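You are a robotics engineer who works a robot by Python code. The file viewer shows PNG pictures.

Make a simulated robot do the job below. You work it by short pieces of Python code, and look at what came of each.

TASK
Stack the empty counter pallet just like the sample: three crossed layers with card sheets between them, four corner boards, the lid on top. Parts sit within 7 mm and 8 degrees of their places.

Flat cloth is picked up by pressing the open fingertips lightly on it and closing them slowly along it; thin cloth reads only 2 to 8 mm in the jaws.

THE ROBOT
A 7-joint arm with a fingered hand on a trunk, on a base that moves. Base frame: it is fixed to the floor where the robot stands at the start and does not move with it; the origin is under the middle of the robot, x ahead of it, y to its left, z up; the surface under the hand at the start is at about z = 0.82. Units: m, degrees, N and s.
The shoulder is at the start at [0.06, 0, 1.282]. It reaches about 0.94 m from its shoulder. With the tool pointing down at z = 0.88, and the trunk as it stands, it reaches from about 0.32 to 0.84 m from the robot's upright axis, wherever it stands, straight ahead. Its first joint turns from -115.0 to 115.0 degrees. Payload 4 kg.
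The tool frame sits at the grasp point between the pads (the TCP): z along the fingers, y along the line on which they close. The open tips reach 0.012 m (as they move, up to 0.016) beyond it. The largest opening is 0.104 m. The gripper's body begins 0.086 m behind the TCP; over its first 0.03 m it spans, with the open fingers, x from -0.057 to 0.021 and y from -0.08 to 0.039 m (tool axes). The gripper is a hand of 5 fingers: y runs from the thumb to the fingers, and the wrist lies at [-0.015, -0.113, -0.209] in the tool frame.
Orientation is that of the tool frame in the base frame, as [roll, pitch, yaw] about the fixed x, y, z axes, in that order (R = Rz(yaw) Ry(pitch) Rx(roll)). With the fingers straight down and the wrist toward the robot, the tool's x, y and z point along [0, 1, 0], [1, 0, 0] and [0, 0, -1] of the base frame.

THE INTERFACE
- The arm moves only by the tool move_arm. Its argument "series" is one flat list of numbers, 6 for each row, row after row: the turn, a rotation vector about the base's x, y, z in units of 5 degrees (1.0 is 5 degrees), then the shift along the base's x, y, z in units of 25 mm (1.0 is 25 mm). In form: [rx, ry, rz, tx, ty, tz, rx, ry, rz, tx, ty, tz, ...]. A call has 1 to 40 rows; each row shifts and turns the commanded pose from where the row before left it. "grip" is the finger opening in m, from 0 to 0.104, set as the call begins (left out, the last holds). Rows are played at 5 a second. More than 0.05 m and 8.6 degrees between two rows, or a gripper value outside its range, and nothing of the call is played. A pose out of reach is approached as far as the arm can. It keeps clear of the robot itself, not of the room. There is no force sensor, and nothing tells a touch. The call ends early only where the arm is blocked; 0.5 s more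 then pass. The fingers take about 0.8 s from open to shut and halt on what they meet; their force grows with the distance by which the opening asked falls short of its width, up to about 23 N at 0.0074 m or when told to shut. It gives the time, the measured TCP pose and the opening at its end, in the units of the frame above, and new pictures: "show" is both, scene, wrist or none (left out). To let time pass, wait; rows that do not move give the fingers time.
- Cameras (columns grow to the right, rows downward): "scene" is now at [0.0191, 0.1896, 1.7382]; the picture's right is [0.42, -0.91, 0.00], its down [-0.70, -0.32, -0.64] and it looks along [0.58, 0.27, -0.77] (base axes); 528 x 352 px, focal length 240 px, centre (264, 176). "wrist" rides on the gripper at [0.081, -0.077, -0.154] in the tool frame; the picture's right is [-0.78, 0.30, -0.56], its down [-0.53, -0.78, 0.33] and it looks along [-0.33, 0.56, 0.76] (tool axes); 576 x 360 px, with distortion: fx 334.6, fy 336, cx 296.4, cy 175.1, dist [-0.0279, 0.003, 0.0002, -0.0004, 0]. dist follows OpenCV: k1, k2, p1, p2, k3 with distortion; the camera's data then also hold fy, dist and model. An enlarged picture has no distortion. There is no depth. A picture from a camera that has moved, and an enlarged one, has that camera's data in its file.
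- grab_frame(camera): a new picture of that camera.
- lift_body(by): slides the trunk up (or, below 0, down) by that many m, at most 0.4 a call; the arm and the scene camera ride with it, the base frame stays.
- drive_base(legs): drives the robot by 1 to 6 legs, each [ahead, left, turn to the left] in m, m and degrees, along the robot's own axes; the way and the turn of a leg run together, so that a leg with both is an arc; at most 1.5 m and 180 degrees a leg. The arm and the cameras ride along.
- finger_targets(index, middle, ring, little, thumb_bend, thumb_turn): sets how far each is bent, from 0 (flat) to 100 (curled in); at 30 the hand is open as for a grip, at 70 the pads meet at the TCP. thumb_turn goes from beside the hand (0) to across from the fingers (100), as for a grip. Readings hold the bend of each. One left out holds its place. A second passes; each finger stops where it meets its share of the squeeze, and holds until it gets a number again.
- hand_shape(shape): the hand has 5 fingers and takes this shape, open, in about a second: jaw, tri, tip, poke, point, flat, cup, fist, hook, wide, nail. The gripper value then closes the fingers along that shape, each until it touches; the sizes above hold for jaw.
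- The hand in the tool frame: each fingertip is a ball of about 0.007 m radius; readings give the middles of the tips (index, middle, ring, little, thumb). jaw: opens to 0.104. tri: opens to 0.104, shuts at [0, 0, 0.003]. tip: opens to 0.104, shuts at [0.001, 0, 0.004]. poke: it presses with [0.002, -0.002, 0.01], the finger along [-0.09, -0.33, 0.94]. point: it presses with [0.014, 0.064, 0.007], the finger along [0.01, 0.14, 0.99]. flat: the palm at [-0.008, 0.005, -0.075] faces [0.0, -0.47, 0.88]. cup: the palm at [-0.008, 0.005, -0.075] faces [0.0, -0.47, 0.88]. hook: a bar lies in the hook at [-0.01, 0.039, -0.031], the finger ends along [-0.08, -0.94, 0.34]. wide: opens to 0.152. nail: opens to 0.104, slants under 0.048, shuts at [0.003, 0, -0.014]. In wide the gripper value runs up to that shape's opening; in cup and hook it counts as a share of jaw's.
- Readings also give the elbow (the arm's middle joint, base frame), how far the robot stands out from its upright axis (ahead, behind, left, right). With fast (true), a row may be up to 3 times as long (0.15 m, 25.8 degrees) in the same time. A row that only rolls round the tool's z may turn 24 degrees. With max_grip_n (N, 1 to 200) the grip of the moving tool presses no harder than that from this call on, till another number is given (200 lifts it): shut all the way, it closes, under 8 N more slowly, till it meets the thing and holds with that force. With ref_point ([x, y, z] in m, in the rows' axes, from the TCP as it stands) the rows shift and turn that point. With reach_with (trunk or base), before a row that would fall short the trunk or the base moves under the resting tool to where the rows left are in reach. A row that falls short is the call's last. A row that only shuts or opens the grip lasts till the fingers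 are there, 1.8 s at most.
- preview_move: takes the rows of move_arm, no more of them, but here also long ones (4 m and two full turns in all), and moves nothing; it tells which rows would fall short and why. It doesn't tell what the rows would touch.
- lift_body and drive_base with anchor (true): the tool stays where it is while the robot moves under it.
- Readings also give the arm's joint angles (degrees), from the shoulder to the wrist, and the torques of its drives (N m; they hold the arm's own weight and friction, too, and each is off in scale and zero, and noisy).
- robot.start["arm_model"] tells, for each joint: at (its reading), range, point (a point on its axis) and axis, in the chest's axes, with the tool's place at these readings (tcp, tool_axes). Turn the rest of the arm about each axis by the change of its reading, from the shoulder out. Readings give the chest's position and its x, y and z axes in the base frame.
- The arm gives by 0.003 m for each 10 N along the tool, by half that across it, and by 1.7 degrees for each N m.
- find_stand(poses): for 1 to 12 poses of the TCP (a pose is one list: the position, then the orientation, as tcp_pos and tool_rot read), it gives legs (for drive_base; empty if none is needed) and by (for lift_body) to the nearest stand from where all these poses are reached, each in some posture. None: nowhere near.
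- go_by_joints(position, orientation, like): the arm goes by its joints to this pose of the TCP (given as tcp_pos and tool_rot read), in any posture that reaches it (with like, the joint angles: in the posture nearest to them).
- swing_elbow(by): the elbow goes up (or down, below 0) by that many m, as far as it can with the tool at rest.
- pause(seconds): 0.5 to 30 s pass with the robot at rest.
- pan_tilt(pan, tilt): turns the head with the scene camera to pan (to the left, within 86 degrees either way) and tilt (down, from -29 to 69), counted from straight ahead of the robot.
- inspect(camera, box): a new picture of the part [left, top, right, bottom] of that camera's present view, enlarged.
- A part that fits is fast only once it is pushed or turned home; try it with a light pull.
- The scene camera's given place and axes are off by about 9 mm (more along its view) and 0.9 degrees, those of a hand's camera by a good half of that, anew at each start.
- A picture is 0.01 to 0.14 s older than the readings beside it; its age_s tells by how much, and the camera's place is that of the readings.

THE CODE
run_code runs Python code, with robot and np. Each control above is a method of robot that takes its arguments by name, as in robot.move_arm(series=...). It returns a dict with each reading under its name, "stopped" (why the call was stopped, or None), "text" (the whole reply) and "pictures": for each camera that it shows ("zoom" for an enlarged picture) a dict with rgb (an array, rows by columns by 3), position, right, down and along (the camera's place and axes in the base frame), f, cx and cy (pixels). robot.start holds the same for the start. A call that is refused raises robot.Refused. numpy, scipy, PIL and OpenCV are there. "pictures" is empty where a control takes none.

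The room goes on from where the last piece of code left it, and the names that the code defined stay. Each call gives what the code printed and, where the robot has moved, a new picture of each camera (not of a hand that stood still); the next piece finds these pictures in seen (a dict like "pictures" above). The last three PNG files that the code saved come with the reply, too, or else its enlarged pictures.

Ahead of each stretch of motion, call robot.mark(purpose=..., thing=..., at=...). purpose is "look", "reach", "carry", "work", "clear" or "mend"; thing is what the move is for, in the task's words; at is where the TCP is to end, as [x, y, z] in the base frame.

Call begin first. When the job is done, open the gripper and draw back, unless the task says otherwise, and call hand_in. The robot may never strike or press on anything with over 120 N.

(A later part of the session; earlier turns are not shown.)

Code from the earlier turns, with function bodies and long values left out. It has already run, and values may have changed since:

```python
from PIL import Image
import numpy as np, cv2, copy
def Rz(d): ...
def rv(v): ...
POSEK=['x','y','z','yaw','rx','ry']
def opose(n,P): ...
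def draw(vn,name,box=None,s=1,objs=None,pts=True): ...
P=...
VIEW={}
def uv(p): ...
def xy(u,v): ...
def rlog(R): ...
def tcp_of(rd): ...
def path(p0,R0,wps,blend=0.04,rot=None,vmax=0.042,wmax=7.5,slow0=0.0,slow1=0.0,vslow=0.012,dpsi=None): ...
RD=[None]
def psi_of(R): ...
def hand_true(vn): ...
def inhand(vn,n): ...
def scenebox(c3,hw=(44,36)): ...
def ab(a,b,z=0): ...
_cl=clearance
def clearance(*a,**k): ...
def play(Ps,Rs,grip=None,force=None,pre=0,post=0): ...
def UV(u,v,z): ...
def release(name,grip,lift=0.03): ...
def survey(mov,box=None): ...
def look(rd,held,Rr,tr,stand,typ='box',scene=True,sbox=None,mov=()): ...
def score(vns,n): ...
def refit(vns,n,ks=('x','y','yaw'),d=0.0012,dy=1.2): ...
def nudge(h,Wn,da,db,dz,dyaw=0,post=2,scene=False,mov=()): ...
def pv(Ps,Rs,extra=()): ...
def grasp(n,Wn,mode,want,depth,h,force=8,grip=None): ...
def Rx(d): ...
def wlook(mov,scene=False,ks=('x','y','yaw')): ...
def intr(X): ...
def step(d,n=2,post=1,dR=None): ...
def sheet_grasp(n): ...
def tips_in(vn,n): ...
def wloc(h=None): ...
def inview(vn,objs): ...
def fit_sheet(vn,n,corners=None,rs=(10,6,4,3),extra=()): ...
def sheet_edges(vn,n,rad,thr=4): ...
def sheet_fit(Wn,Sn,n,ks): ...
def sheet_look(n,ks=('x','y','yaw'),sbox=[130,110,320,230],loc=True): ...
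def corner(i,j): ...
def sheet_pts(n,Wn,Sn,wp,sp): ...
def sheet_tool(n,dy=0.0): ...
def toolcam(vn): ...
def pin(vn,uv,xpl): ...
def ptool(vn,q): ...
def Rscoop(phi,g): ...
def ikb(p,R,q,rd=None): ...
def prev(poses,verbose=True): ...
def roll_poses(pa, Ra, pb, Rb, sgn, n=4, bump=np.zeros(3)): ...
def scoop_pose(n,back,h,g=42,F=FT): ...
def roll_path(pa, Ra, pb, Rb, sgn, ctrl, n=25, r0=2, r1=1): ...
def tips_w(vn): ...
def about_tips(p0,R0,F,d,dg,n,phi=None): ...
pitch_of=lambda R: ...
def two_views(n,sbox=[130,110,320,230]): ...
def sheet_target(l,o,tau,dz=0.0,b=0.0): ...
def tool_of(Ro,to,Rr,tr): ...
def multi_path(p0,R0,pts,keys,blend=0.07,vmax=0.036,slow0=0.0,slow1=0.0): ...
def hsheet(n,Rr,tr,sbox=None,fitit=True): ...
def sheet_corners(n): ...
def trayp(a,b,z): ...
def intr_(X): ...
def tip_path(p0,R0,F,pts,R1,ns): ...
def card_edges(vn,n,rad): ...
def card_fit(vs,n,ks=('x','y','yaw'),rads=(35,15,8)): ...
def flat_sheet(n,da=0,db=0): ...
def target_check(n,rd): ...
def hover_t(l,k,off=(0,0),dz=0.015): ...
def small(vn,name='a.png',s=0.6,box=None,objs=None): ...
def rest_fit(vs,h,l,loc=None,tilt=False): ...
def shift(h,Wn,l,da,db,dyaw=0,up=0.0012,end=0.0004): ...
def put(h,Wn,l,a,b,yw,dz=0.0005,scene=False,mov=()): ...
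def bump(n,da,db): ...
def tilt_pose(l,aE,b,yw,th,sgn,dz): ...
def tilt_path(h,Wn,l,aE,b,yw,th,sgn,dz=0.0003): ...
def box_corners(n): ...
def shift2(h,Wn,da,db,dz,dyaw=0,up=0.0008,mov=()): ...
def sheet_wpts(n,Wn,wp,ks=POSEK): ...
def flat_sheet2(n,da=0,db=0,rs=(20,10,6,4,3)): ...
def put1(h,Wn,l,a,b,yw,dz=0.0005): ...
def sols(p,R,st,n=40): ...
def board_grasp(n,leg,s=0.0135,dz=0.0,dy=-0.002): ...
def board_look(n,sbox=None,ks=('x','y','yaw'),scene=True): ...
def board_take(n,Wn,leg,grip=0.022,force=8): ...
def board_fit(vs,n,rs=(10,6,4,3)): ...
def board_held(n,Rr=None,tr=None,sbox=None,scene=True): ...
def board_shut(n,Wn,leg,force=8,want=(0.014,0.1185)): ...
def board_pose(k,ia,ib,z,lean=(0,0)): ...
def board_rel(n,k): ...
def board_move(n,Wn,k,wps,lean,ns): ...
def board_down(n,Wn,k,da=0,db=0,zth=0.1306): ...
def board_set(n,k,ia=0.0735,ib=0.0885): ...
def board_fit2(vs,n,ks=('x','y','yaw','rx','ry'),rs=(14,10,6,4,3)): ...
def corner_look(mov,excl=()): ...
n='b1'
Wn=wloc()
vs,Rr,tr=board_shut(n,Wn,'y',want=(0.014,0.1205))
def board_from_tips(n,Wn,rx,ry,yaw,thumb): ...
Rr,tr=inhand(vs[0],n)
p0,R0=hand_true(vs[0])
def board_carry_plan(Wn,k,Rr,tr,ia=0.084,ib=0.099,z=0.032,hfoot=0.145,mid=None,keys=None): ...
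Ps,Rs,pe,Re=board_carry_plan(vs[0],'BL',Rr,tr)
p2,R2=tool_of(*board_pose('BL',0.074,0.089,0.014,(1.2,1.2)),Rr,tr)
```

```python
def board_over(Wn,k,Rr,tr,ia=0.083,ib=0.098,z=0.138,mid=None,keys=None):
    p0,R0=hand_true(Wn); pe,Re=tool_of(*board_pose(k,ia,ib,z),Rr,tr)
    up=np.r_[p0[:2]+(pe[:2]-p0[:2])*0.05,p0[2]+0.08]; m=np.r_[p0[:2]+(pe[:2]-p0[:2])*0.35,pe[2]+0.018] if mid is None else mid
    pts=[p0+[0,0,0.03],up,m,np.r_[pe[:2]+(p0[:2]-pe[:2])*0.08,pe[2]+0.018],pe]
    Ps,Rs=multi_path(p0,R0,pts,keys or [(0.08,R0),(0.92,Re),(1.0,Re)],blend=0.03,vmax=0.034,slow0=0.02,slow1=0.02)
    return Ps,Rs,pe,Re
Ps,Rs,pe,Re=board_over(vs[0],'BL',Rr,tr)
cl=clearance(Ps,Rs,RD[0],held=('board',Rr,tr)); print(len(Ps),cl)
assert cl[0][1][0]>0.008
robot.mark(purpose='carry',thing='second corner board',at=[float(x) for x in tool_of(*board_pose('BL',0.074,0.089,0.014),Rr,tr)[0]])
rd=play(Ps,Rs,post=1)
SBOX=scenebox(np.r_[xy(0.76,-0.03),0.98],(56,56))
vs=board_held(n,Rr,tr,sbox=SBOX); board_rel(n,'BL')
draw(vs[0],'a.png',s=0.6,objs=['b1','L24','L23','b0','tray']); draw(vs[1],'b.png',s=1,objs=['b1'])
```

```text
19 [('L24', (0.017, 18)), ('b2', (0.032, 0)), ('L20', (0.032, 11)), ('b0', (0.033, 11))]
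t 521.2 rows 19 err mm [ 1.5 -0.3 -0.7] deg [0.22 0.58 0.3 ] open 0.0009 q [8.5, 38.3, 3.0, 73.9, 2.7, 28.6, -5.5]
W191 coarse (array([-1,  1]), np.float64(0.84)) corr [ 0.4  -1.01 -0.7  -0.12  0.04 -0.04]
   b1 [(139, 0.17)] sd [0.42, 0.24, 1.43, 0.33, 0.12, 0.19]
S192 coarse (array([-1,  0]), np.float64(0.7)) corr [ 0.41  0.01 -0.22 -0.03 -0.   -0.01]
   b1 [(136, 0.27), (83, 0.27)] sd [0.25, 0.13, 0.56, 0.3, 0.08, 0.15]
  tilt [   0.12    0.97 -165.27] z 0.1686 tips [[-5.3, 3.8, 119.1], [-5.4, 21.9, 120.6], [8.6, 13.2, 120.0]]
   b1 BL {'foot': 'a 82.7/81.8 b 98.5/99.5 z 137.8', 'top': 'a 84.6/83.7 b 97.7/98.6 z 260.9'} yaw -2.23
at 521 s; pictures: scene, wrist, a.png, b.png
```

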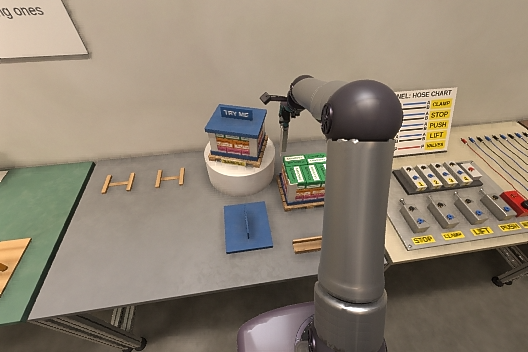

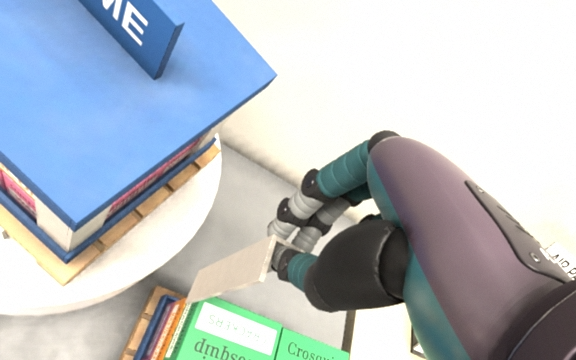

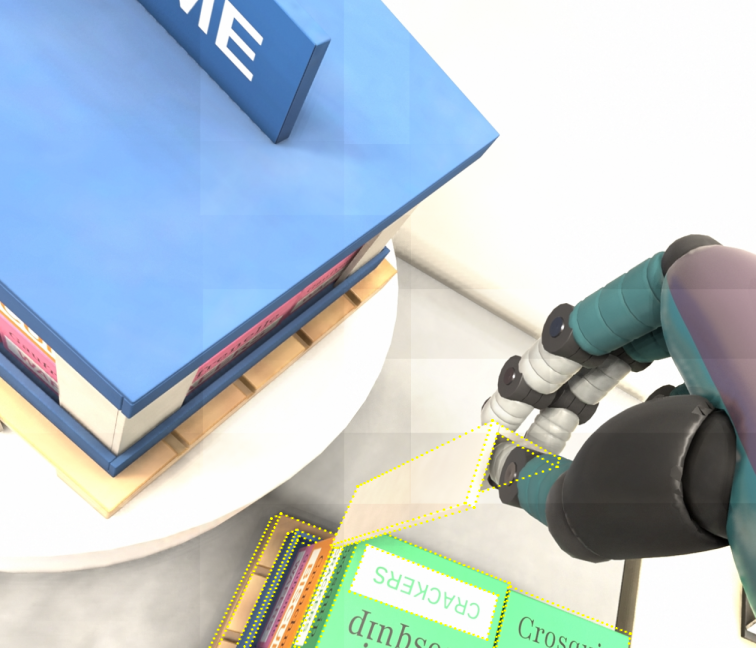

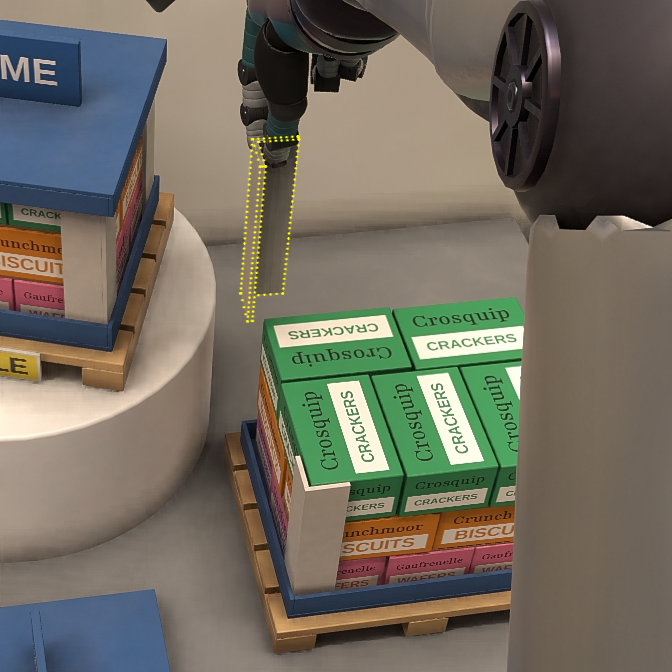

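```python
Ps,Rs,Rr,tr=board_move(n,vs[0],'BL',[(0.081,0.096,0.115),(0.080,0.095,0.05),(0.078,0.093,0.028),(0.0738,0.0882,0.0225)],(1.2,1.2),[1,3,2,2])
print(clearance(Ps,Rs,RD[0]))
rd=play(Ps,Rs,post=1)
SBOX=scenebox(np.r_[xy(0.76,-0.03),0.93],(56,56))
vs=board_held(n,Rr,tr,sbox=SBOX); board_rel(n,'BL'); print(intr_(tips_w(vs[0])[[0,1,4]]))
draw(vs[0],'a.png',s=1,box=[400,500,1200,1080],objs=['b1','tray']); draw(vs[1],'b.png',s=1,objs=['b1'])
```

```text
[('L24', (0.011, 8)), ('Slid', (0.04, 6)), ('ped', (0.044, 8)), ('L20', (0.05, 8))]
t 523.2 rows 9 err mm [-0.7 -2.  -1.1] deg [-0.09 -0.2  -0.02] open 0.0009 q [10.7, 46.9, 5.2, 80.4, 1.9, 13.9, -9.7]
W193 coarse (array([-1,  4]), np.float64(0.74)) corr [ 1.29 -0.81 -1.23 -0.01 -0.17 -0.02]
   b1 [(141, 0.25)] sd [0.46, 0.25, 1.48, 0.42, 0.12, 0.18]
S194 coarse (array([0, 0]), np.float64(0.72)) corr [ 0.31 -0.04 -0.36 -0.03 -0.   -0.  ]
   b1 [(141, 0.24), (57, 0.14)] sd [0.27, 0.15, 0.67, 0.3, 0.08, 0.15]
  tilt [  -1.13    0.1  -162.57] z 0.0529 tips [[-5.4, 3.9, 119.2], [-5.3, 22.0, 120.8], [8.6, 13.2, 120.3]]
   b1 BL {'foot': 'a 73.8/74.0 b 88.2/88.0 z 22.2', 'top': 'a 74.7/74.9 b 90.5/90.3 z 145.2'} yaw 0.47
[[ 83.2493  89.8303 141.3089]
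 [ 83.3901  71.7513 143.1691]
 [ 69.3916  80.4034 142.6654]]
at 523 s; pictures: scene, wrist, a.png, b.png
```

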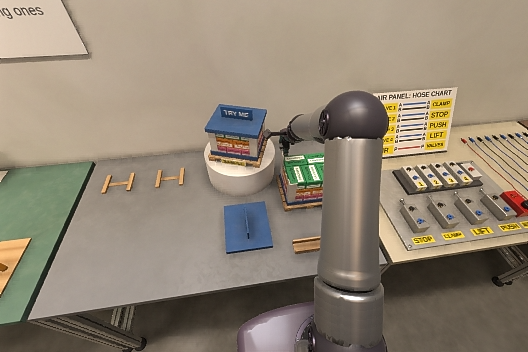

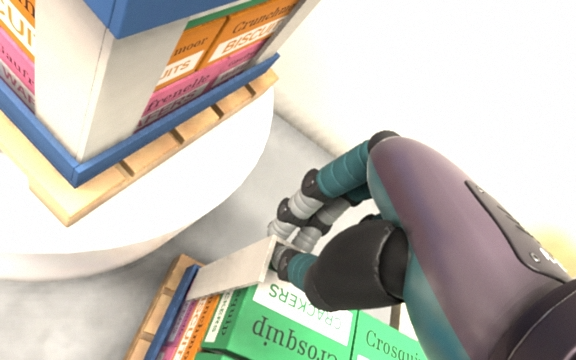

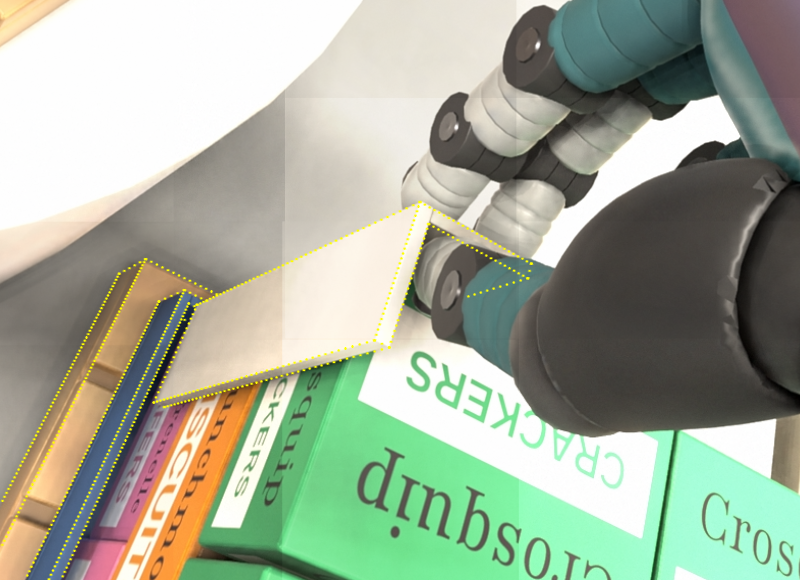

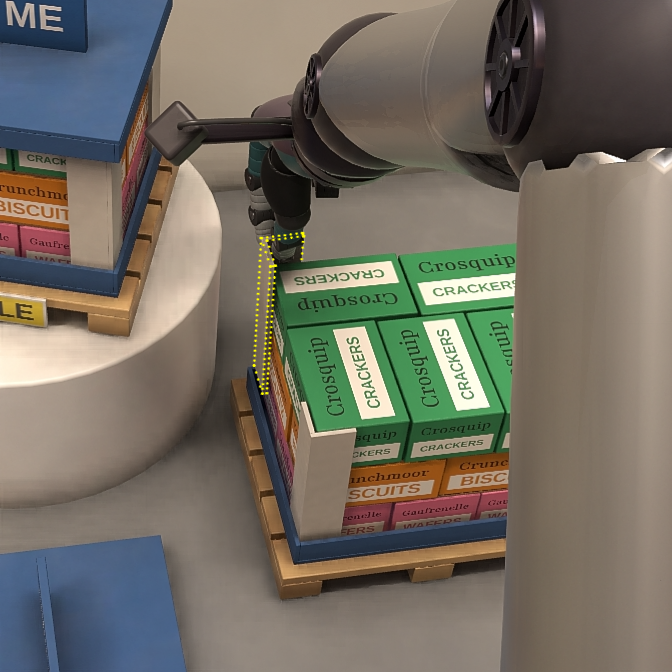

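```python
def board_down2(n,Wn,k,da=0,db=0,zth=0.135,sbox=None):
    Rr,tr=inhand(Wn,n); p0,R0=hand_true(Wn); dz=zth-intr_(tips_w(Wn)[[4]])[0,2]/1000
    Ps=np.array([p0+ab(da*min(1,2*s),db*min(1,2*s),dz*s) for s in (0,0.4,0.75,1)]); rd=play(Ps,[R0]*4,post=1)
    vs=board_held(n,Rr,tr,sbox=sbox); board_rel(n,k); print(intr_(tips_w(vs[0])[[0,1,4]])); return vs
vs=board_down2(n,vs[0],'BL',da=-0.0003,db=0,zth=0.135,sbox=SBOX)
draw(vs[0],'a.png',s=1.5,box=[450,600,950,1000],objs=[]); draw(vs[1],'b.png',s=2,box=[180,200,420,450],objs=[])
```

```text
t 524.2 rows 4 err mm [ 0.6  0.5 -1. ] deg [-0.05 -0.24 -0.01] open 0.0009 q [10.6, 47.6, 5.1, 80.4, 1.9, 13.1, -9.7]
W195 coarse (array([7, 1]), np.float64(0.69)) corr [ 0.09 -0.63 -1.45 -0.1  -0.33 -0.04]
   b1 [(129, 0.32)] sd [0.54, 0.29, 1.87, 0.55, 0.13, 0.2]
S196 coarse (array([-1, -1]), np.float64(0.72)) corr [ 0.33 -0.05 -0.36 -0.03 -0.    0.  ]
   b1 [(131, 0.3), (52, 0.26)] sd [0.28, 0.16, 0.76, 0.33, 0.08, 0.15]
  tilt [  -1.49   -0.25 -162.47] z 0.0462 tips [[-5.6, 4.2, 118.4], [-5.6, 22.3, 119.7], [8.3, 13.5, 119.4]]
   b1 BL {'foot': 'a 74.1/74.4 b 88.5/88.2 z 15.5', 'top': 'a 74.6/74.8 b 91.7/91.5 z 138.5'} yaw 0.57
[[ 83.3918  90.6967 133.7637]
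 [ 83.5526  72.615  135.5957]
 [ 69.5452  81.2545 135.1264]]
at 524 s; pictures: scene, wrist, a.png, b.png
```

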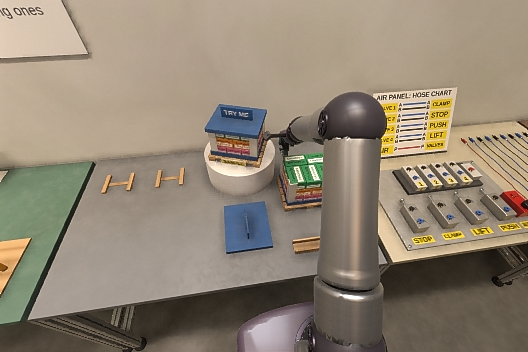

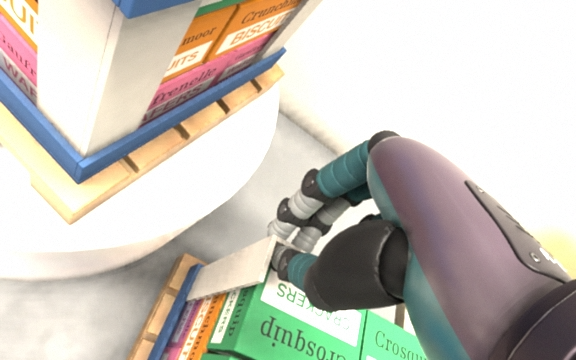

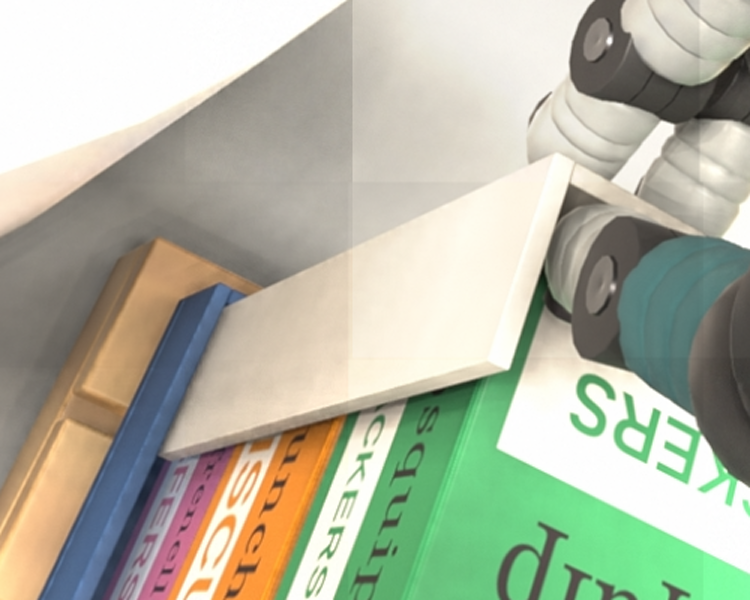

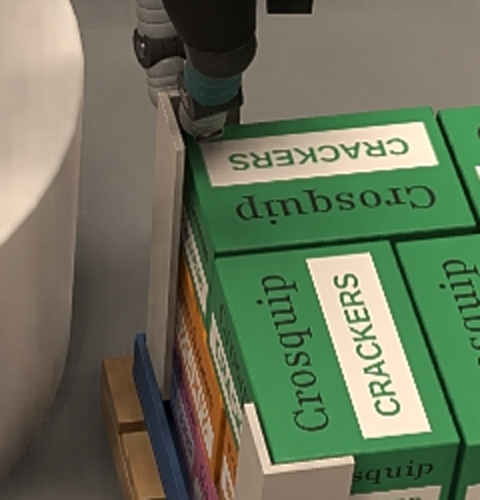

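```python
def cmpv(va,vb,box,name='a.png',s=3):
    l,t,r_,b=box; A=VIEW[va]['cam'].rgb[t:b,l:r_]; B=VIEW[vb]['cam'].rgb[t:b,l:r_]
    g=lambda X: cv2.cvtColor(X,cv2.COLOR_RGB2GRAY)
    O=np.dstack([g(A),g(B),g(B)]); O=cv2.resize(O,None,fx=s,fy=s,interpolation=cv2.INTER_CUBIC); Image.fromarray(O).save(name)
from PIL import Image
cmpv('W193','W195',[540,680,900,930],s=2.5)
```

```text
at 524 s; pictures: a.png
```

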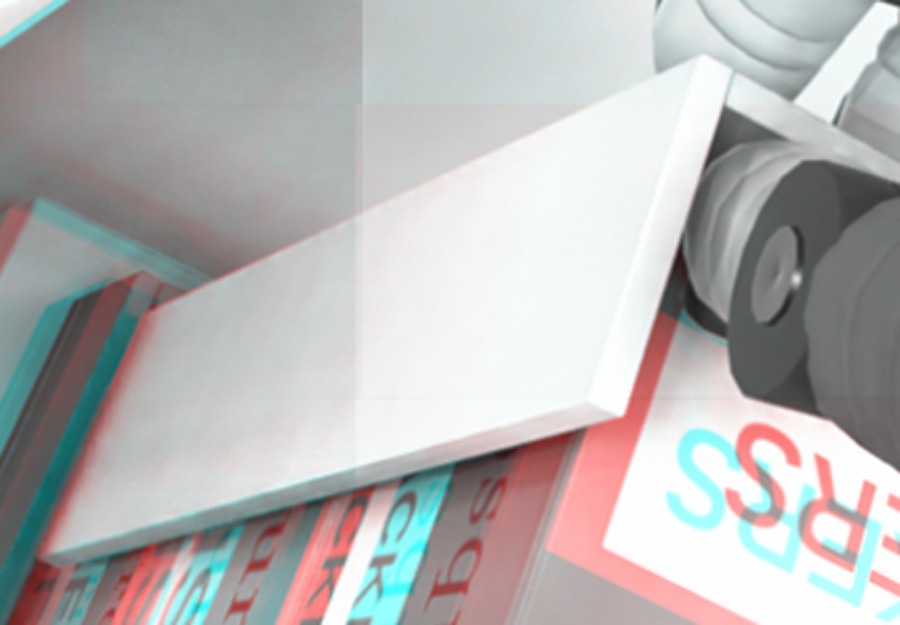

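```python
release('second corner board',0.013)
board_set('b1','BL',0.0740,0.0885)
Wn=wloc(); board_fit2([Wn],'b1',rs=(8,6,4,3)); board_rel('b1','BL'); print(intr_(tips_w(Wn)[[0,1,4]]))
draw(Wn,'a.png',s=1.5,box=[450,600,950,1000],objs=['b1'])
```

```text
released 525.7 0.014 [[0.0098, 0.013, 0.0037], [-0.0098, 0.0136, 0.0041], [-0.0005, -0.0139, 0.0033]]
W197 coarse (array([8, 0]), np.float64(0.68)) corr [-0.74 -0.46 -1.12 -0.01 -0.12 -0.02]
   b1 [(114, 0.23)]
   b1 BL {'foot': 'a 74.7/74.6 b 87.2/87.2 z 0.2', 'top': 'a 73.8/73.8 b 88.1/88.1 z 123.2'} yaw -0.05
[[ 90.0049  91.06   134.4368]
 [ 90.4029  71.4511 134.3385]
 [ 62.9961  81.0498 134.0124]]
at 526 s; pictures: scene, wrist, a.png
```

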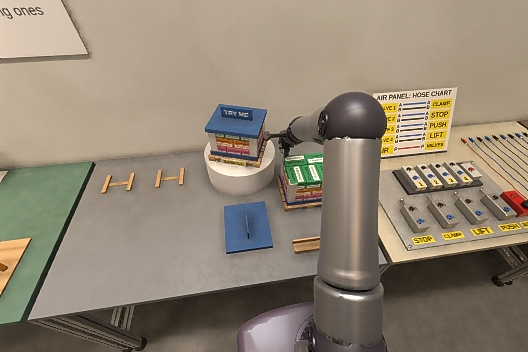

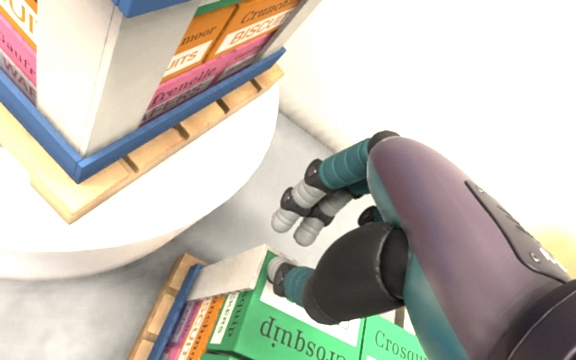

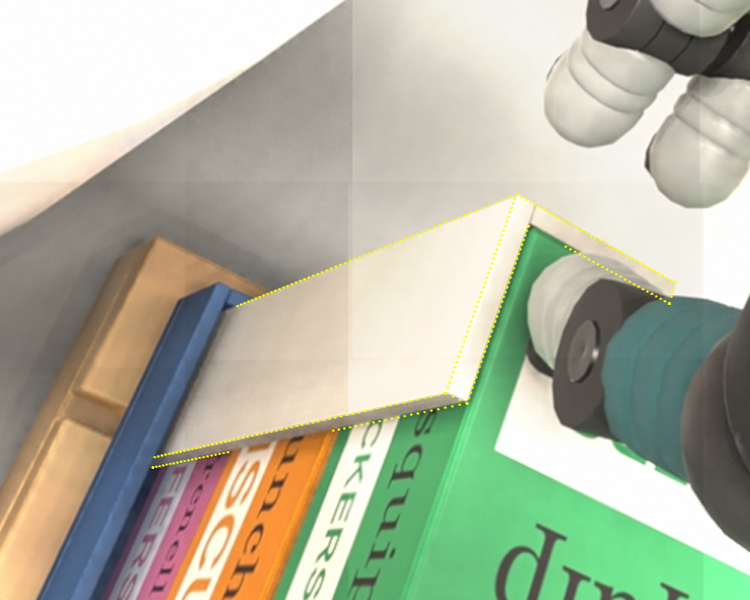

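```python
board_set('b1','BL',0.0740,0.0880)
n='b2'; p0,R0=tcp_of(RD[0]); tg,Rt=board_grasp(n,'y'); hv=tg+[0,0,0.022]
Ps,Rs=multi_path(p0,R0,[p0+[0,0,0.035],np.r_[hv[:2]*0.8+p0[:2]*0.2,p0[2]+0.03],hv],[(0.07,R0),(0.88,Rt),(1.0,Rt)],blend=0.03,vmax=0.032,slow0=0.01,slow1=0.02)
print(len(Ps)); pv(Ps,Rs); cl=clearance(Ps[2:],Rs[2:],RD[0]); print(cl); assert cl[0][1][0]>0.006
robot.mark(purpose='clear',thing='second corner board',at=[float(x) for x in Ps[2]])
rd=play(Ps[:3],Rs[:3]) if False else None
robot.mark(purpose='reach',thing='third corner board',at=[float(x) for x in tg])
rd=play(Ps,Rs)
vs=board_look(n); print(tips_in(vs[0],n)[[0,1,4]])
draw(vs[0],'a.png',s=0.6,objs=['b0','b2','b3','tray']); draw(vs[1],'b.png',s=1,objs=['b2','b1'])
```

```text
17
every row is in reach

[('b2', (0.013, 14)), ('L24', (0.021, 0)), ('b1', (0.022, 0)), ('L20', (0.034, 5))]
Traceback (most recent call last):
  File "code210", line 8, in <module>
    rd=play(Ps,Rs)
  File "code47", line 3, in play
    r=_play(Ps,Rs,grip,force,pre,post); return r
Refused: row 4 steps farther than a row can; nothing moved
at 526 s; pictures: scene, wrist
```

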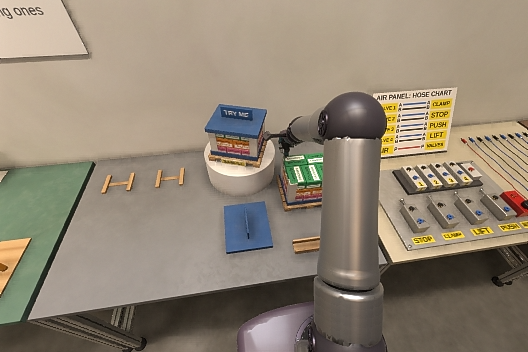

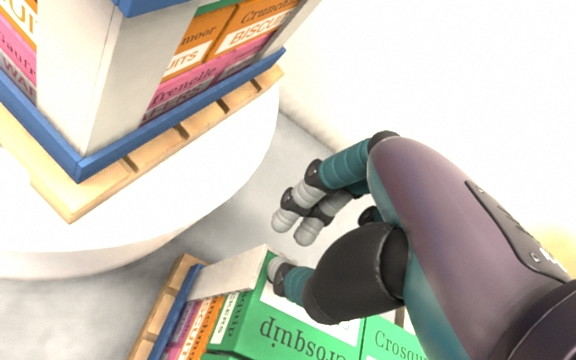

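```python
def resamp(Ps,Rs,wmax=8.0,vmax=0.042):
    """the same path, no row beyond the limits; rows that were short stay as short"""
    c=[max(1.0,np.linalg.norm(Ps[i+1]-Ps[i])/vmax,np.linalg.norm(np.degrees(rlog(Rs[i+1]@Rs[i].T)))/wmax) for i in range(len(Ps)-1)]
    S=np.r_[0,np.cumsum(c)]; m=int(np.ceil(S[-1]-1e-6)); P2=[];R2=[]
    for s in np.linspace(0,S[-1],m+1):
        i=min(np.searchsorted(S,s,'right')-1,len(c)-1); f=(s-S[i])/c[i]
        P2.append(Ps[i]+(Ps[i+1]-Ps[i])*f); R2.append(rv(np.degrees(rlog(Rs[i+1]@Rs[i].T))*f)@Rs[i])
    return np.array(P2),R2
Ps,Rs=resamp(Ps,Rs); print(len(Ps))
robot.mark(purpose='reach',thing='third corner board',at=[float(x) for x in tg])
rd=play(Ps,Rs)
vs=board_look(n); print(tips_in(vs[0],n)[[0,1,4]])
draw(vs[0],'a.png',s=0.6,objs=['b0','b2','b3','tray']); draw(vs[1],'b.png',s=1,objs=['b2','b1'])
```

```text
19
t 530.4 rows 18 err mm [-2.6  1.3 -0.2] deg [-0.03  0.1   0.06] open 0.0144 q [81.4, 57.2, 58.6, 100.1, -16.1, 65.2, -110.4]
W198 coarse (array([1, 1]), np.float64(0.83)) corr [-0.5  -0.42  0.14  0.04 -0.06 -0.02]
S199 coarse (array([-1,  0]), np.float64(0.77)) corr [ 0.26 -0.19 -0.51 -0.02  0.   -0.01]
b2 coarse None n 186 med 0.48 [0.4716, 0.0219, 0.004, -73.028, 0.0, 0.0]
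  moved [0.08 0.04 0.   0.04 0.   0.  ]
[[-13.4   2.7 142.1]
 [-14.   22.3 141.7]
 [ 14.7  12.1 143. ]]
at 530 s; pictures: scene, wrist, a.png, b.png
```

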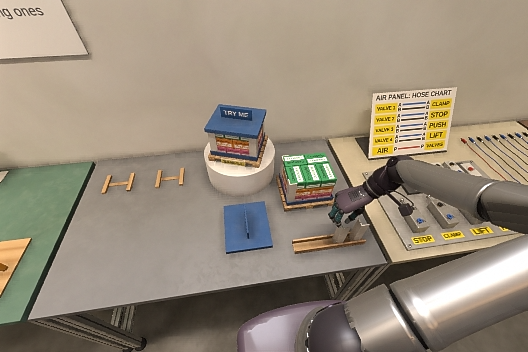

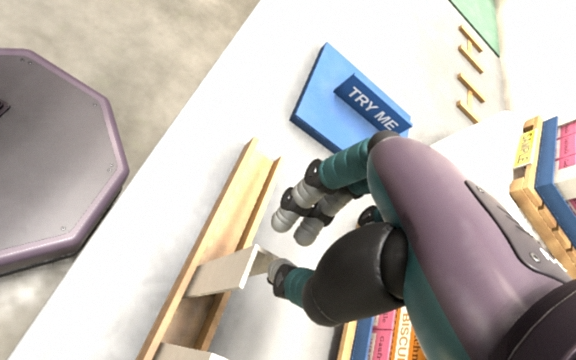

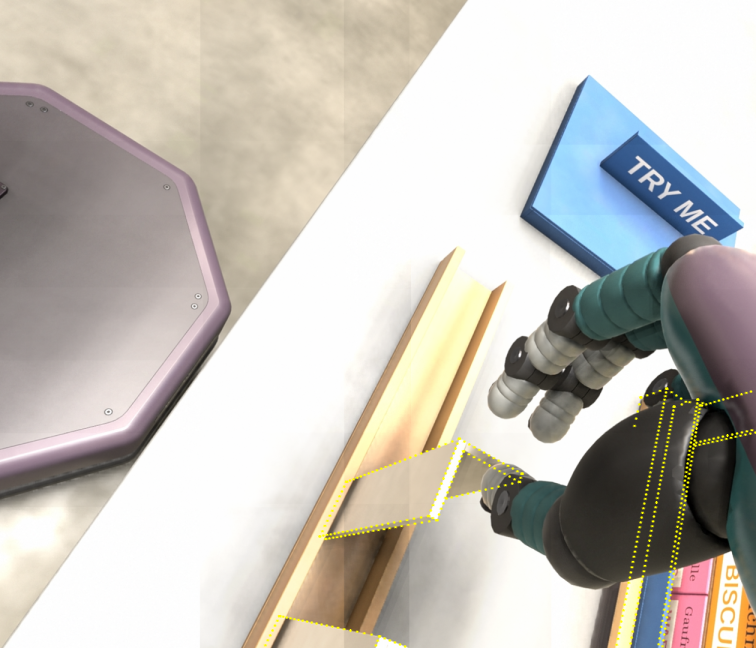

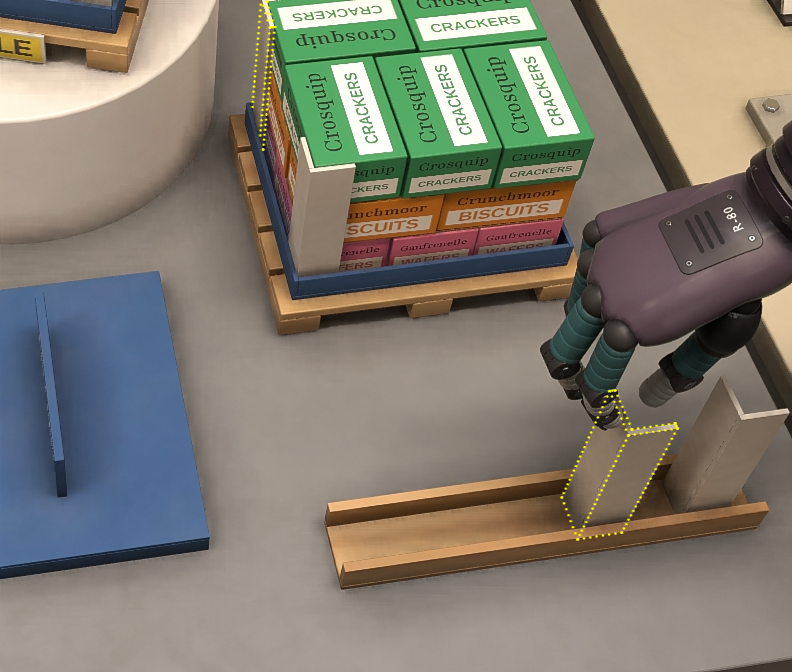

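```python
print(RD[0]['elbow'],uv(RD[0]['elbow']),RD[0]['chest position'])
Wn=vs[0]; p0,R0=hand_true(Wn); tg,Rt=board_grasp(n,'y',dz=0.0005,dy=-0.0005)
print((tg-p0)*1000)
Ps,Rs=path(p0,R0,[tg+[0,0,0.013],(tg,Rt)],blend=0.002,rot=(0,1),slow1=0.02,vslow=0.007)
rd=play(Ps,Rs,grip=0.020,force=8,post=1); Wn=wloc(); print(' before closing',tips_in(Wn,n)[[0,1,4]].tolist())
small(Wn,'a.png',0.4,objs=['b2'])
```

```text
[0.2474, -0.1617, 1.3612] [ 0.1893 -0.227 ] [0.0617, 0.0827, 1.173]
[  1.382   -1.1112 -22.2447]
t 531.6 rows 5 err mm [ 1.7 -0.2 -0.7] deg [-0.03  0.1   0.03] open 0.0206 q [80.2, 59.7, 56.6, 99.6, -17.6, 63.3, -111.0]
W200 coarse (array([-4,  2]), np.float64(0.74)) corr [ 0.62 -0.52 -0.04  0.    0.03  0.03]
 before closing [[-15.4, 4.2, 118.5], [-15.5, 23.5, 119.1], [19.8, 14.1, 120.5]]
at 532 s; pictures: scene, wrist, a.png
```

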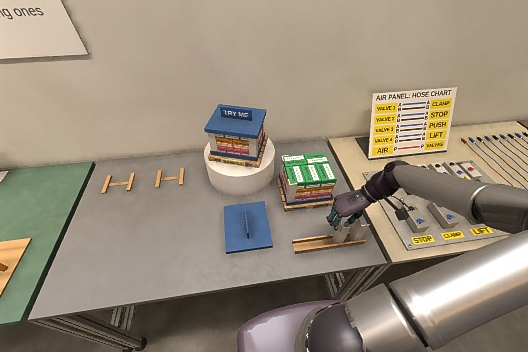

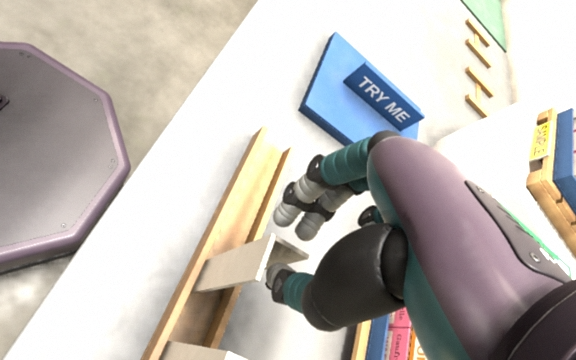

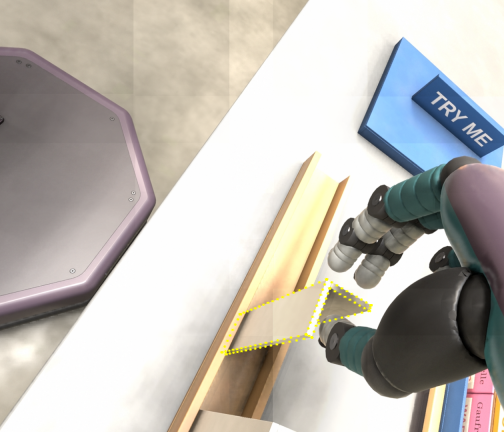

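```python
vs,Rr,tr=board_shut(n,Wn,'y',want=(0.014,0.119))
draw(vs[0],'a.png',s=1,box=[500,500,1100,1000],objs=[n])
Ps,Rs,pe,Re=board_over(vs[0],'BR',Rr,tr); print(psi_of(Re))
```

```text
adjust [0.    0.025 0.2  ]
closed t 533.6 open 0.0017 tips [[0.0094, 0.005, 0.0031], [-0.0088, 0.0063, 0.0026], [0.0, -0.0074, 0.001]]
W201 coarse (array([2, 1]), np.float64(0.83)) corr [-1.14 -0.22 -0.92  0.1  -0.04 -0.04]
   b2 [(91, 0.99)] sd [0.33, 0.64, 2.14, 0.59, 0.21, 0.17]
S202 coarse (array([0, 0]), np.float64(0.77)) corr [ 0.09 -0.13 -0.51 -0.03  0.01 -0.02]
   b2 [(82, 0.8), (30, 0.6)] sd [0.19, 0.29, 0.75, 0.47, 0.19, 0.1]
  tilt [  0.41  -0.5  -71.97] z 0.007 tips [[-5.4, 4.0, 116.8], [-6.4, 22.2, 117.1], [7.1, 13.1, 118.8]]
-74.10259428496309
at 534 s; pictures: scene, wrist, a.png
```

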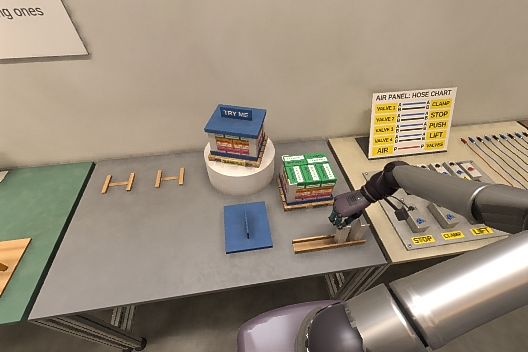

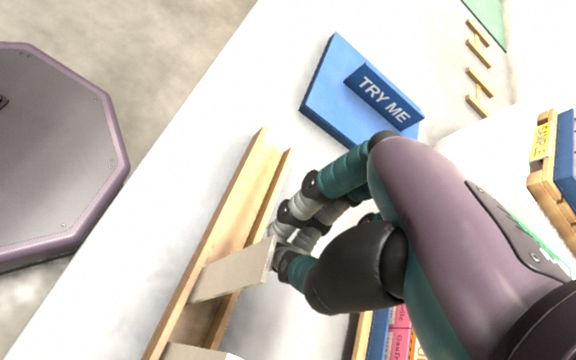

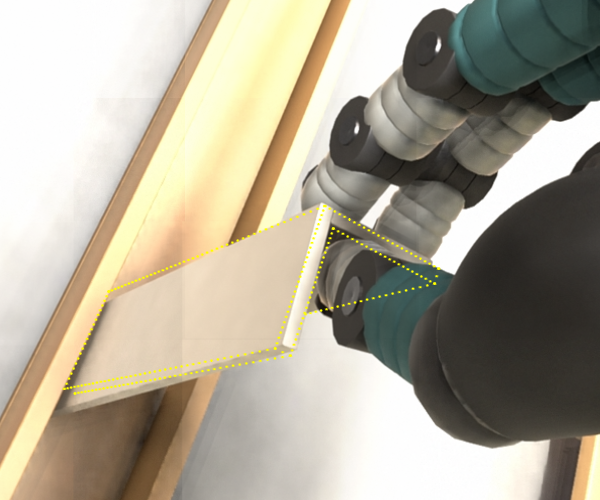

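```python
board_from_tips(n,vs[0],-2.4,-1.4,-70.5,(8.4,13.1,120.3))
board_fit2(vs,n,rs=(7,5,4,3)); print([round(P[n+'.'+k],4) for k in POSEK], tips_in(vs[0],n)[[0,1,4]].tolist())
Rr,tr=inhand(vs[0],n)
draw(vs[0],'a.png',s=1,box=[500,500,1100,1000],objs=[n])
p0,R0=hand_true(vs[0]); pe,Re=tool_of(*board_pose('BR',0.083,0.098,0.138),Rr,tr)
Rm=Rz(-90)@R0
Ps,Rs,pe,Re=board_over(vs[0],'BR',Rr,tr,keys=[(0.06,R0),(0.5,Rm),(0.96,Re),(1.0,Re)])
Ps,Rs=resamp(Ps,Rs); print(len(Ps))
for p,R in zip(Ps,Rs): print(np.round(intr_(R@tr+p)[0],1),round(psi_of(R),1))
pv(Ps,Rs); print(clearance(Ps,Rs,RD[0],held=('board',Rr,tr)))
```

```text
b2 [(125, 0.37), (29, 0.81)]
[np.float64(0.4741), np.float64(0.0159), np.float64(0.0052), np.float64(-68.8918), np.float64(-2.7424), np.float64(-1.0984)] [[-4.3, 4.6, 119.0], [-4.2, 22.8, 119.4], [8.9, 13.1, 120.4]]
29
[-260.9  -48.7  -25.6] 107.0
[-260.9  -48.7  -19.6] 107.0
[-260.9  -48.7   -9. ] 107.0
[-259.4  -48.4    5.5] 104.5
[-255.6  -47.3   21.7] 96.5
[-250.   -46.4   37.4] 88.5
[-241.7  -45.9   52. ] 80.6
[-232.   -45.5   65.9] 72.6
[-221.   -45.5   78.9] 64.6
[-209.2  -45.6   91.5] 56.6
[-196.7  -45.9  103.8] 48.6
[-184.   -46.4  116. ] 40.6
[-171.   -47.1  128.2] 32.7
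[-156.   -48.3  138.1] 24.7
[-140.2  -49.9  147.2] 16.7
[-122.   -52.5  151.4] 8.7
[-103.4  -55.4  154.6] 0.7
[-84.6 -58.8 155.3] -7.2
[-65.8 -62.4 155.9] -15.2
[-47.1 -66.4 155.9] -23.2
[-28.6 -70.6 155.9] -31.2
[-10.3 -75.1 155.9] -39.2
[  7.8 -79.8 155.8] -47.1
[ 25.6 -84.7 155.8] -55.1
[ 43.1 -89.8 155. ] -63.1
[ 60.2 -94.9 152.7] -71.1
[ 72.7 -98.8 147.4] -77.2
[  81.4 -100.3  141.4] -77.2
[  86.2 -101.2  138. ] -77.2
every row is in reach

[('L23', (0.018, 28)), ('b3', (0.03, 2)), ('L22', (0.032, 18)), ('L21', (0.04, 19))]
at 534 s; pictures: scene, wrist, a.png
```

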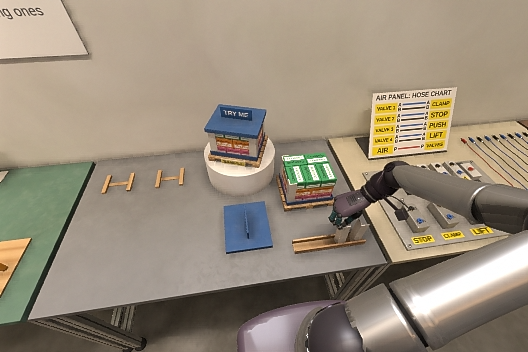

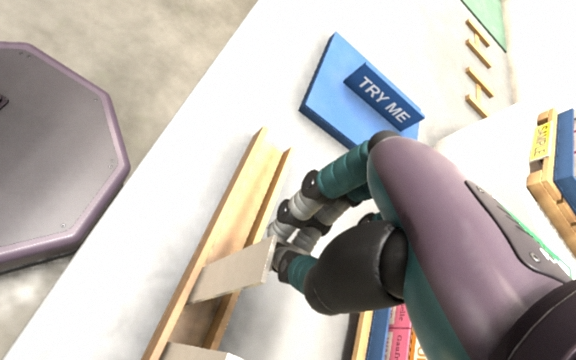

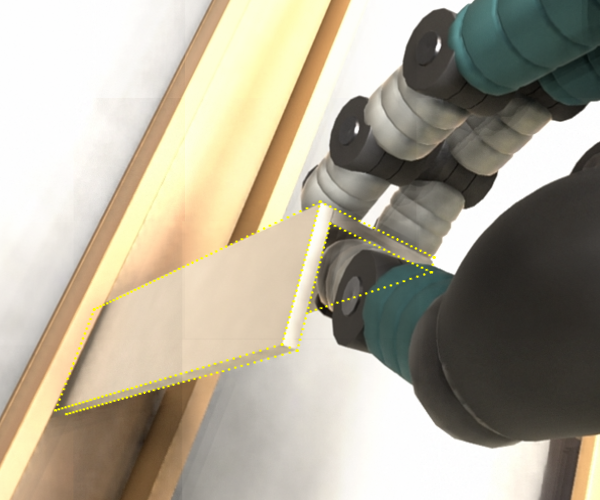

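```python
p2,R2=tool_of(*board_pose('BR',0.074,0.089,0.015,(1.2,1.2)),Rr,tr)
print(_cl(np.vstack([Ps,[(Ps[-1]+p2)/2,p2]]),list(Rs)+[Rs[-1],R2],RD[0]))
robot.mark(purpose='carry',thing='third corner board',at=[float(x) for x in p2])
rd=play(Ps,Rs,post=1); print(rd['elbow'])
SBOX=scenebox(np.r_[xy(0.76,-0.13),0.99],(56,56))
vs=board_held(n,Rr,tr,sbox=SBOX); board_rel(n,'BR')
draw(vs[0],'a.png',s=0.6,objs=[n,'L24','L23','tray']); draw(vs[1],'b.png',s=1,objs=[n])
```

```text
[('L23', (0.004, 30)), ('b3', (0.039, 0)), ('L22', (0.039, 30)), ('s1', (0.044, 30))]
t 540.4 rows 29 err mm [0.1 0.5 0.7] deg [0.28 0.38 0.07] open 0.0 q [4.8, 60.3, -16.6, 36.1, -25.3, 79.2, 85.3]
[0.4123, 0.1664, 1.3479]
W203 coarse (array([5, 5]), np.float64(0.75)) corr [-1.1  -0.6  -0.28  0.2  -0.2  -0.18]
   b2 [(144, 0.57)] sd [0.26, 0.42, 1.42, 0.34, 0.19, 0.12]
S204 coarse (array([2, 8]), np.float64(0.62)) corr [ 0.   -0.27 -0.11  0.1  -0.03 -0.02]
   b2 [(143, 0.55)] sd [0.27, 0.43, 1.46, 0.36, 0.19, 0.12]
  tilt [  1.64   1.07 105.74] z 0.1643 tips [[-4.1, 4.0, 122.3], [-3.1, 21.2, 122.7], [9.4, 12.8, 122.3]]
   b2 BR {'foot': 'a 83.5/84.1 b 94.6/94.1 z 133.6', 'top': 'a 84.7/85.2 b 98.6/98.1 z 256.6'} yaw -1.22
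at 540 s; pictures: scene, wrist, a.png, b.png
```

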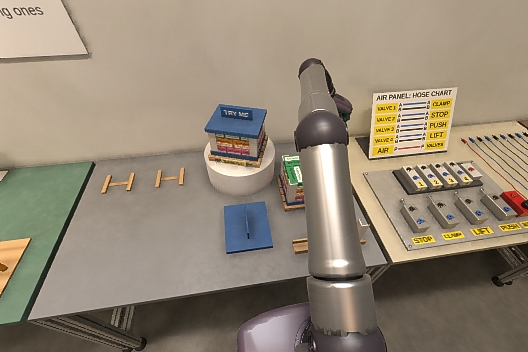

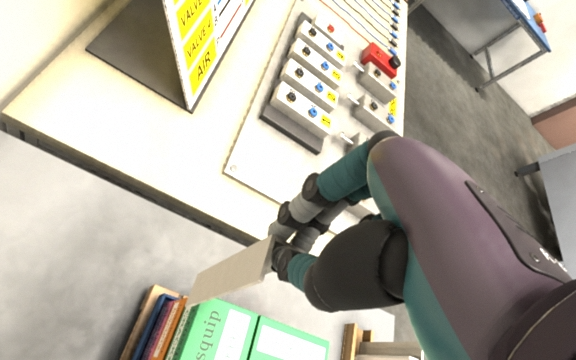

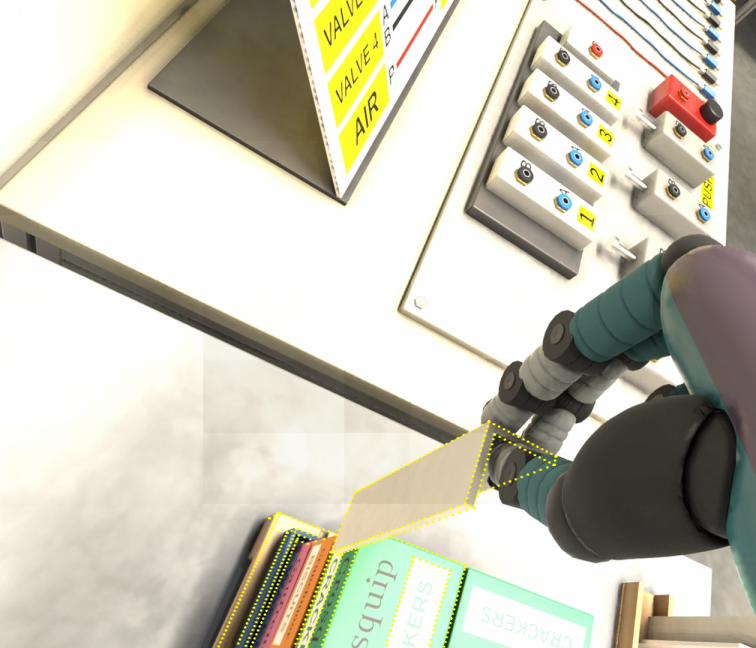

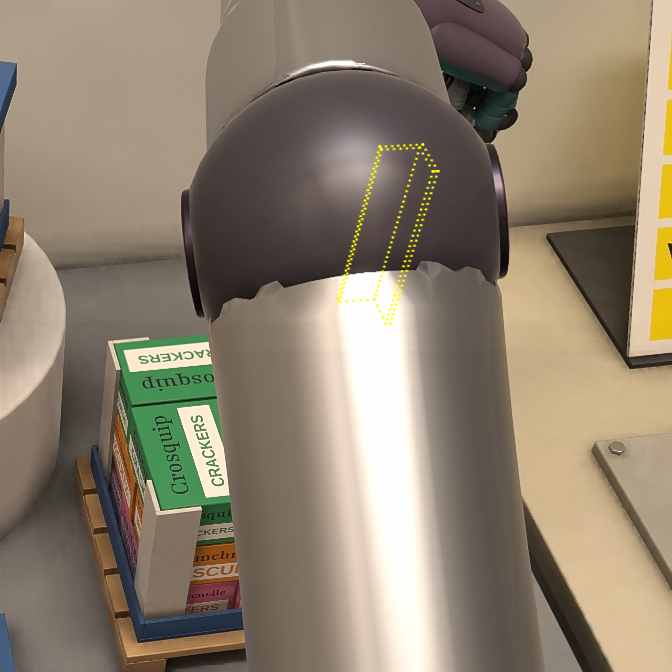

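```python
print(RD[0]['fingertips'])
cmpv('W201','W203',[540,680,900,930],name='a.png',s=2.5)
cmpv('W191','W203',[540,680,900,930],name='b.png',s=2.5)
draw('W203','c.png',s=2.5,box=[540,680,900,930],objs=[n])
```

```text
[[0.009, 0.006, 0.004], [-0.0082, 0.0058, 0.0033], [-0.0254, -0.004, -0.065], [-0.0375, -0.0067, -0.0714], [-0.0003, -0.007, 0.0028]]
at 540 s; pictures: a.png, b.png, c.png
```

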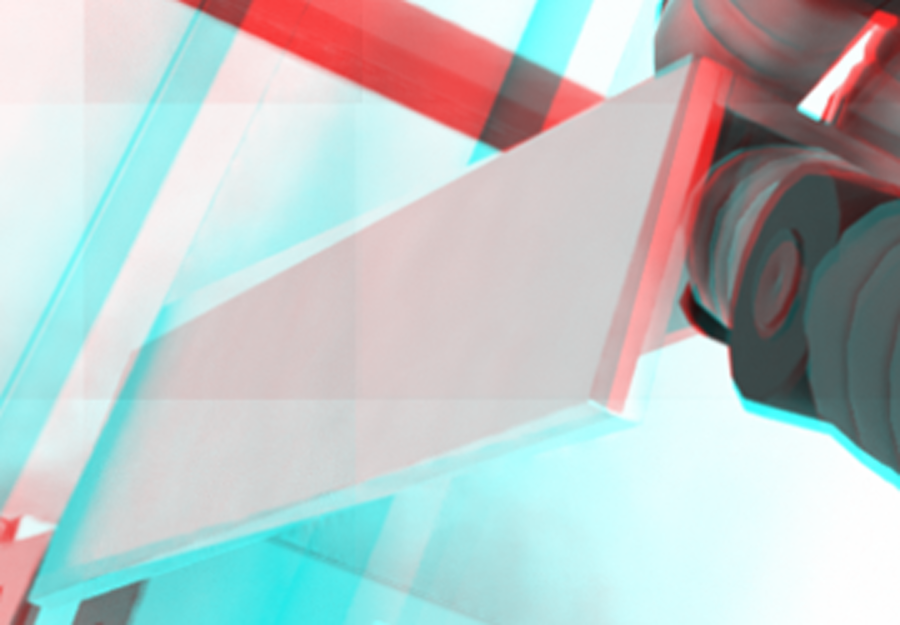

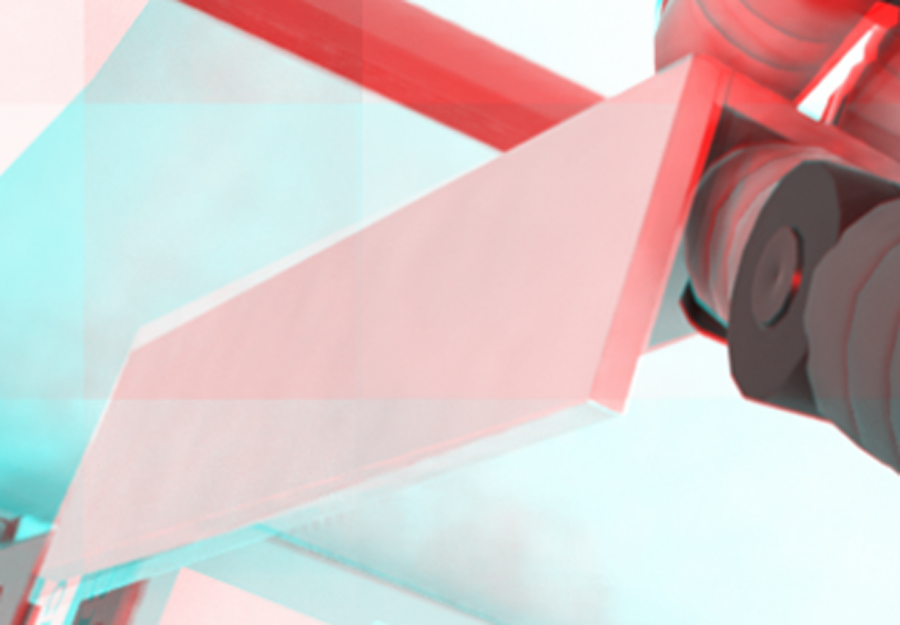

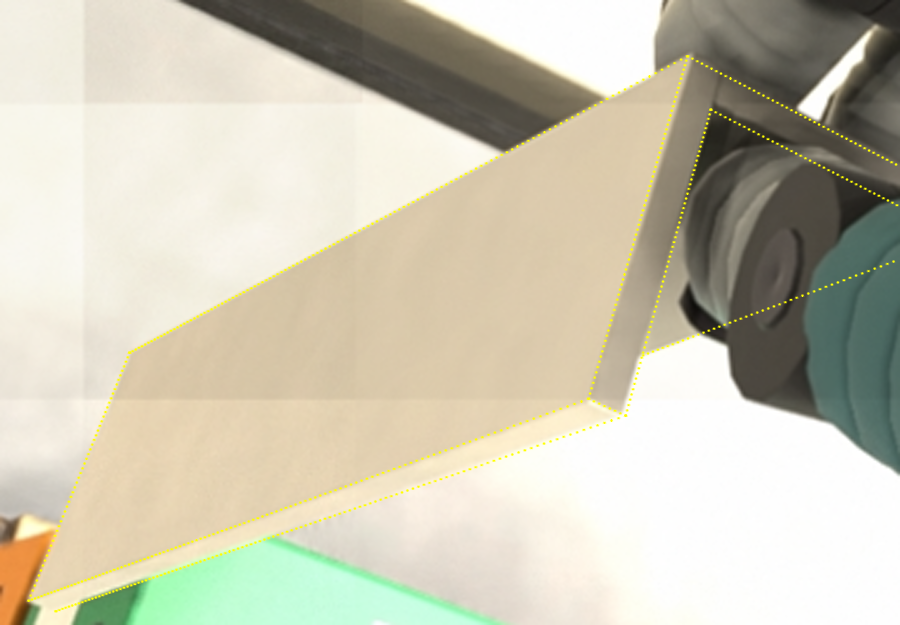

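```python
def board_fitd(n,Wn,depth=120.0,rs=(6,4,3)):
    t=tips_in(Wn,n)[4]; board_from_tips(n,Wn,P[n+'.rx'],P[n+'.ry'],P[n+'.yaw'],(8.6,13.2,depth) if t[1]>t[0] else (13.2,8.6,depth))
    board_fit2([Wn],n,rs=rs); print('  tilt',np.round([P[n+'.rx'],P[n+'.ry'],P[n+'.yaw']],2),'tips',tips_in(Wn,n)[[0,1,4]].tolist())
board_fitd(n,'W203',120.2); board_rel(n,'BR')
draw('W203','c.png',s=2,box=[540,680,990,930],objs=[n])
Ps,Rs,Rr,tr=board_move(n,'W203','BR',[(0.081,0.096,0.115),(0.080,0.095,0.05),(0.078,0.093,0.028),(0.0732,0.0890,0.0225)],(1.2,1.2),[1,3,2,2])
pv(Ps,Rs); print(clearance(Ps,Rs,RD[0])); print(np.degrees(rlog(Rs[1]@Rs[0].T)))
```

```text
b2 [(142, 0.55)]
  tilt [  1.48   1.15 105.3 ] tips [[-4.8, 4.7, 120.1], [-4.0, 21.8, 120.5], [8.5, 13.5, 120.2]]
   b2 BR {'foot': 'a 84.0/84.7 b 94.2/93.5 z 135.7', 'top': 'a 85.4/86.2 b 97.9/97.2 z 258.7'} yaw -1.67
every row is in reach

[('L23', (0.012, 8)), ('L22', (0.042, 8)), ('s1', (0.052, 8)), ('L12', (0.053, 8))]
[-0.6467  0.3136  1.6772]
at 540 s; pictures: scene, wrist, c.png
```

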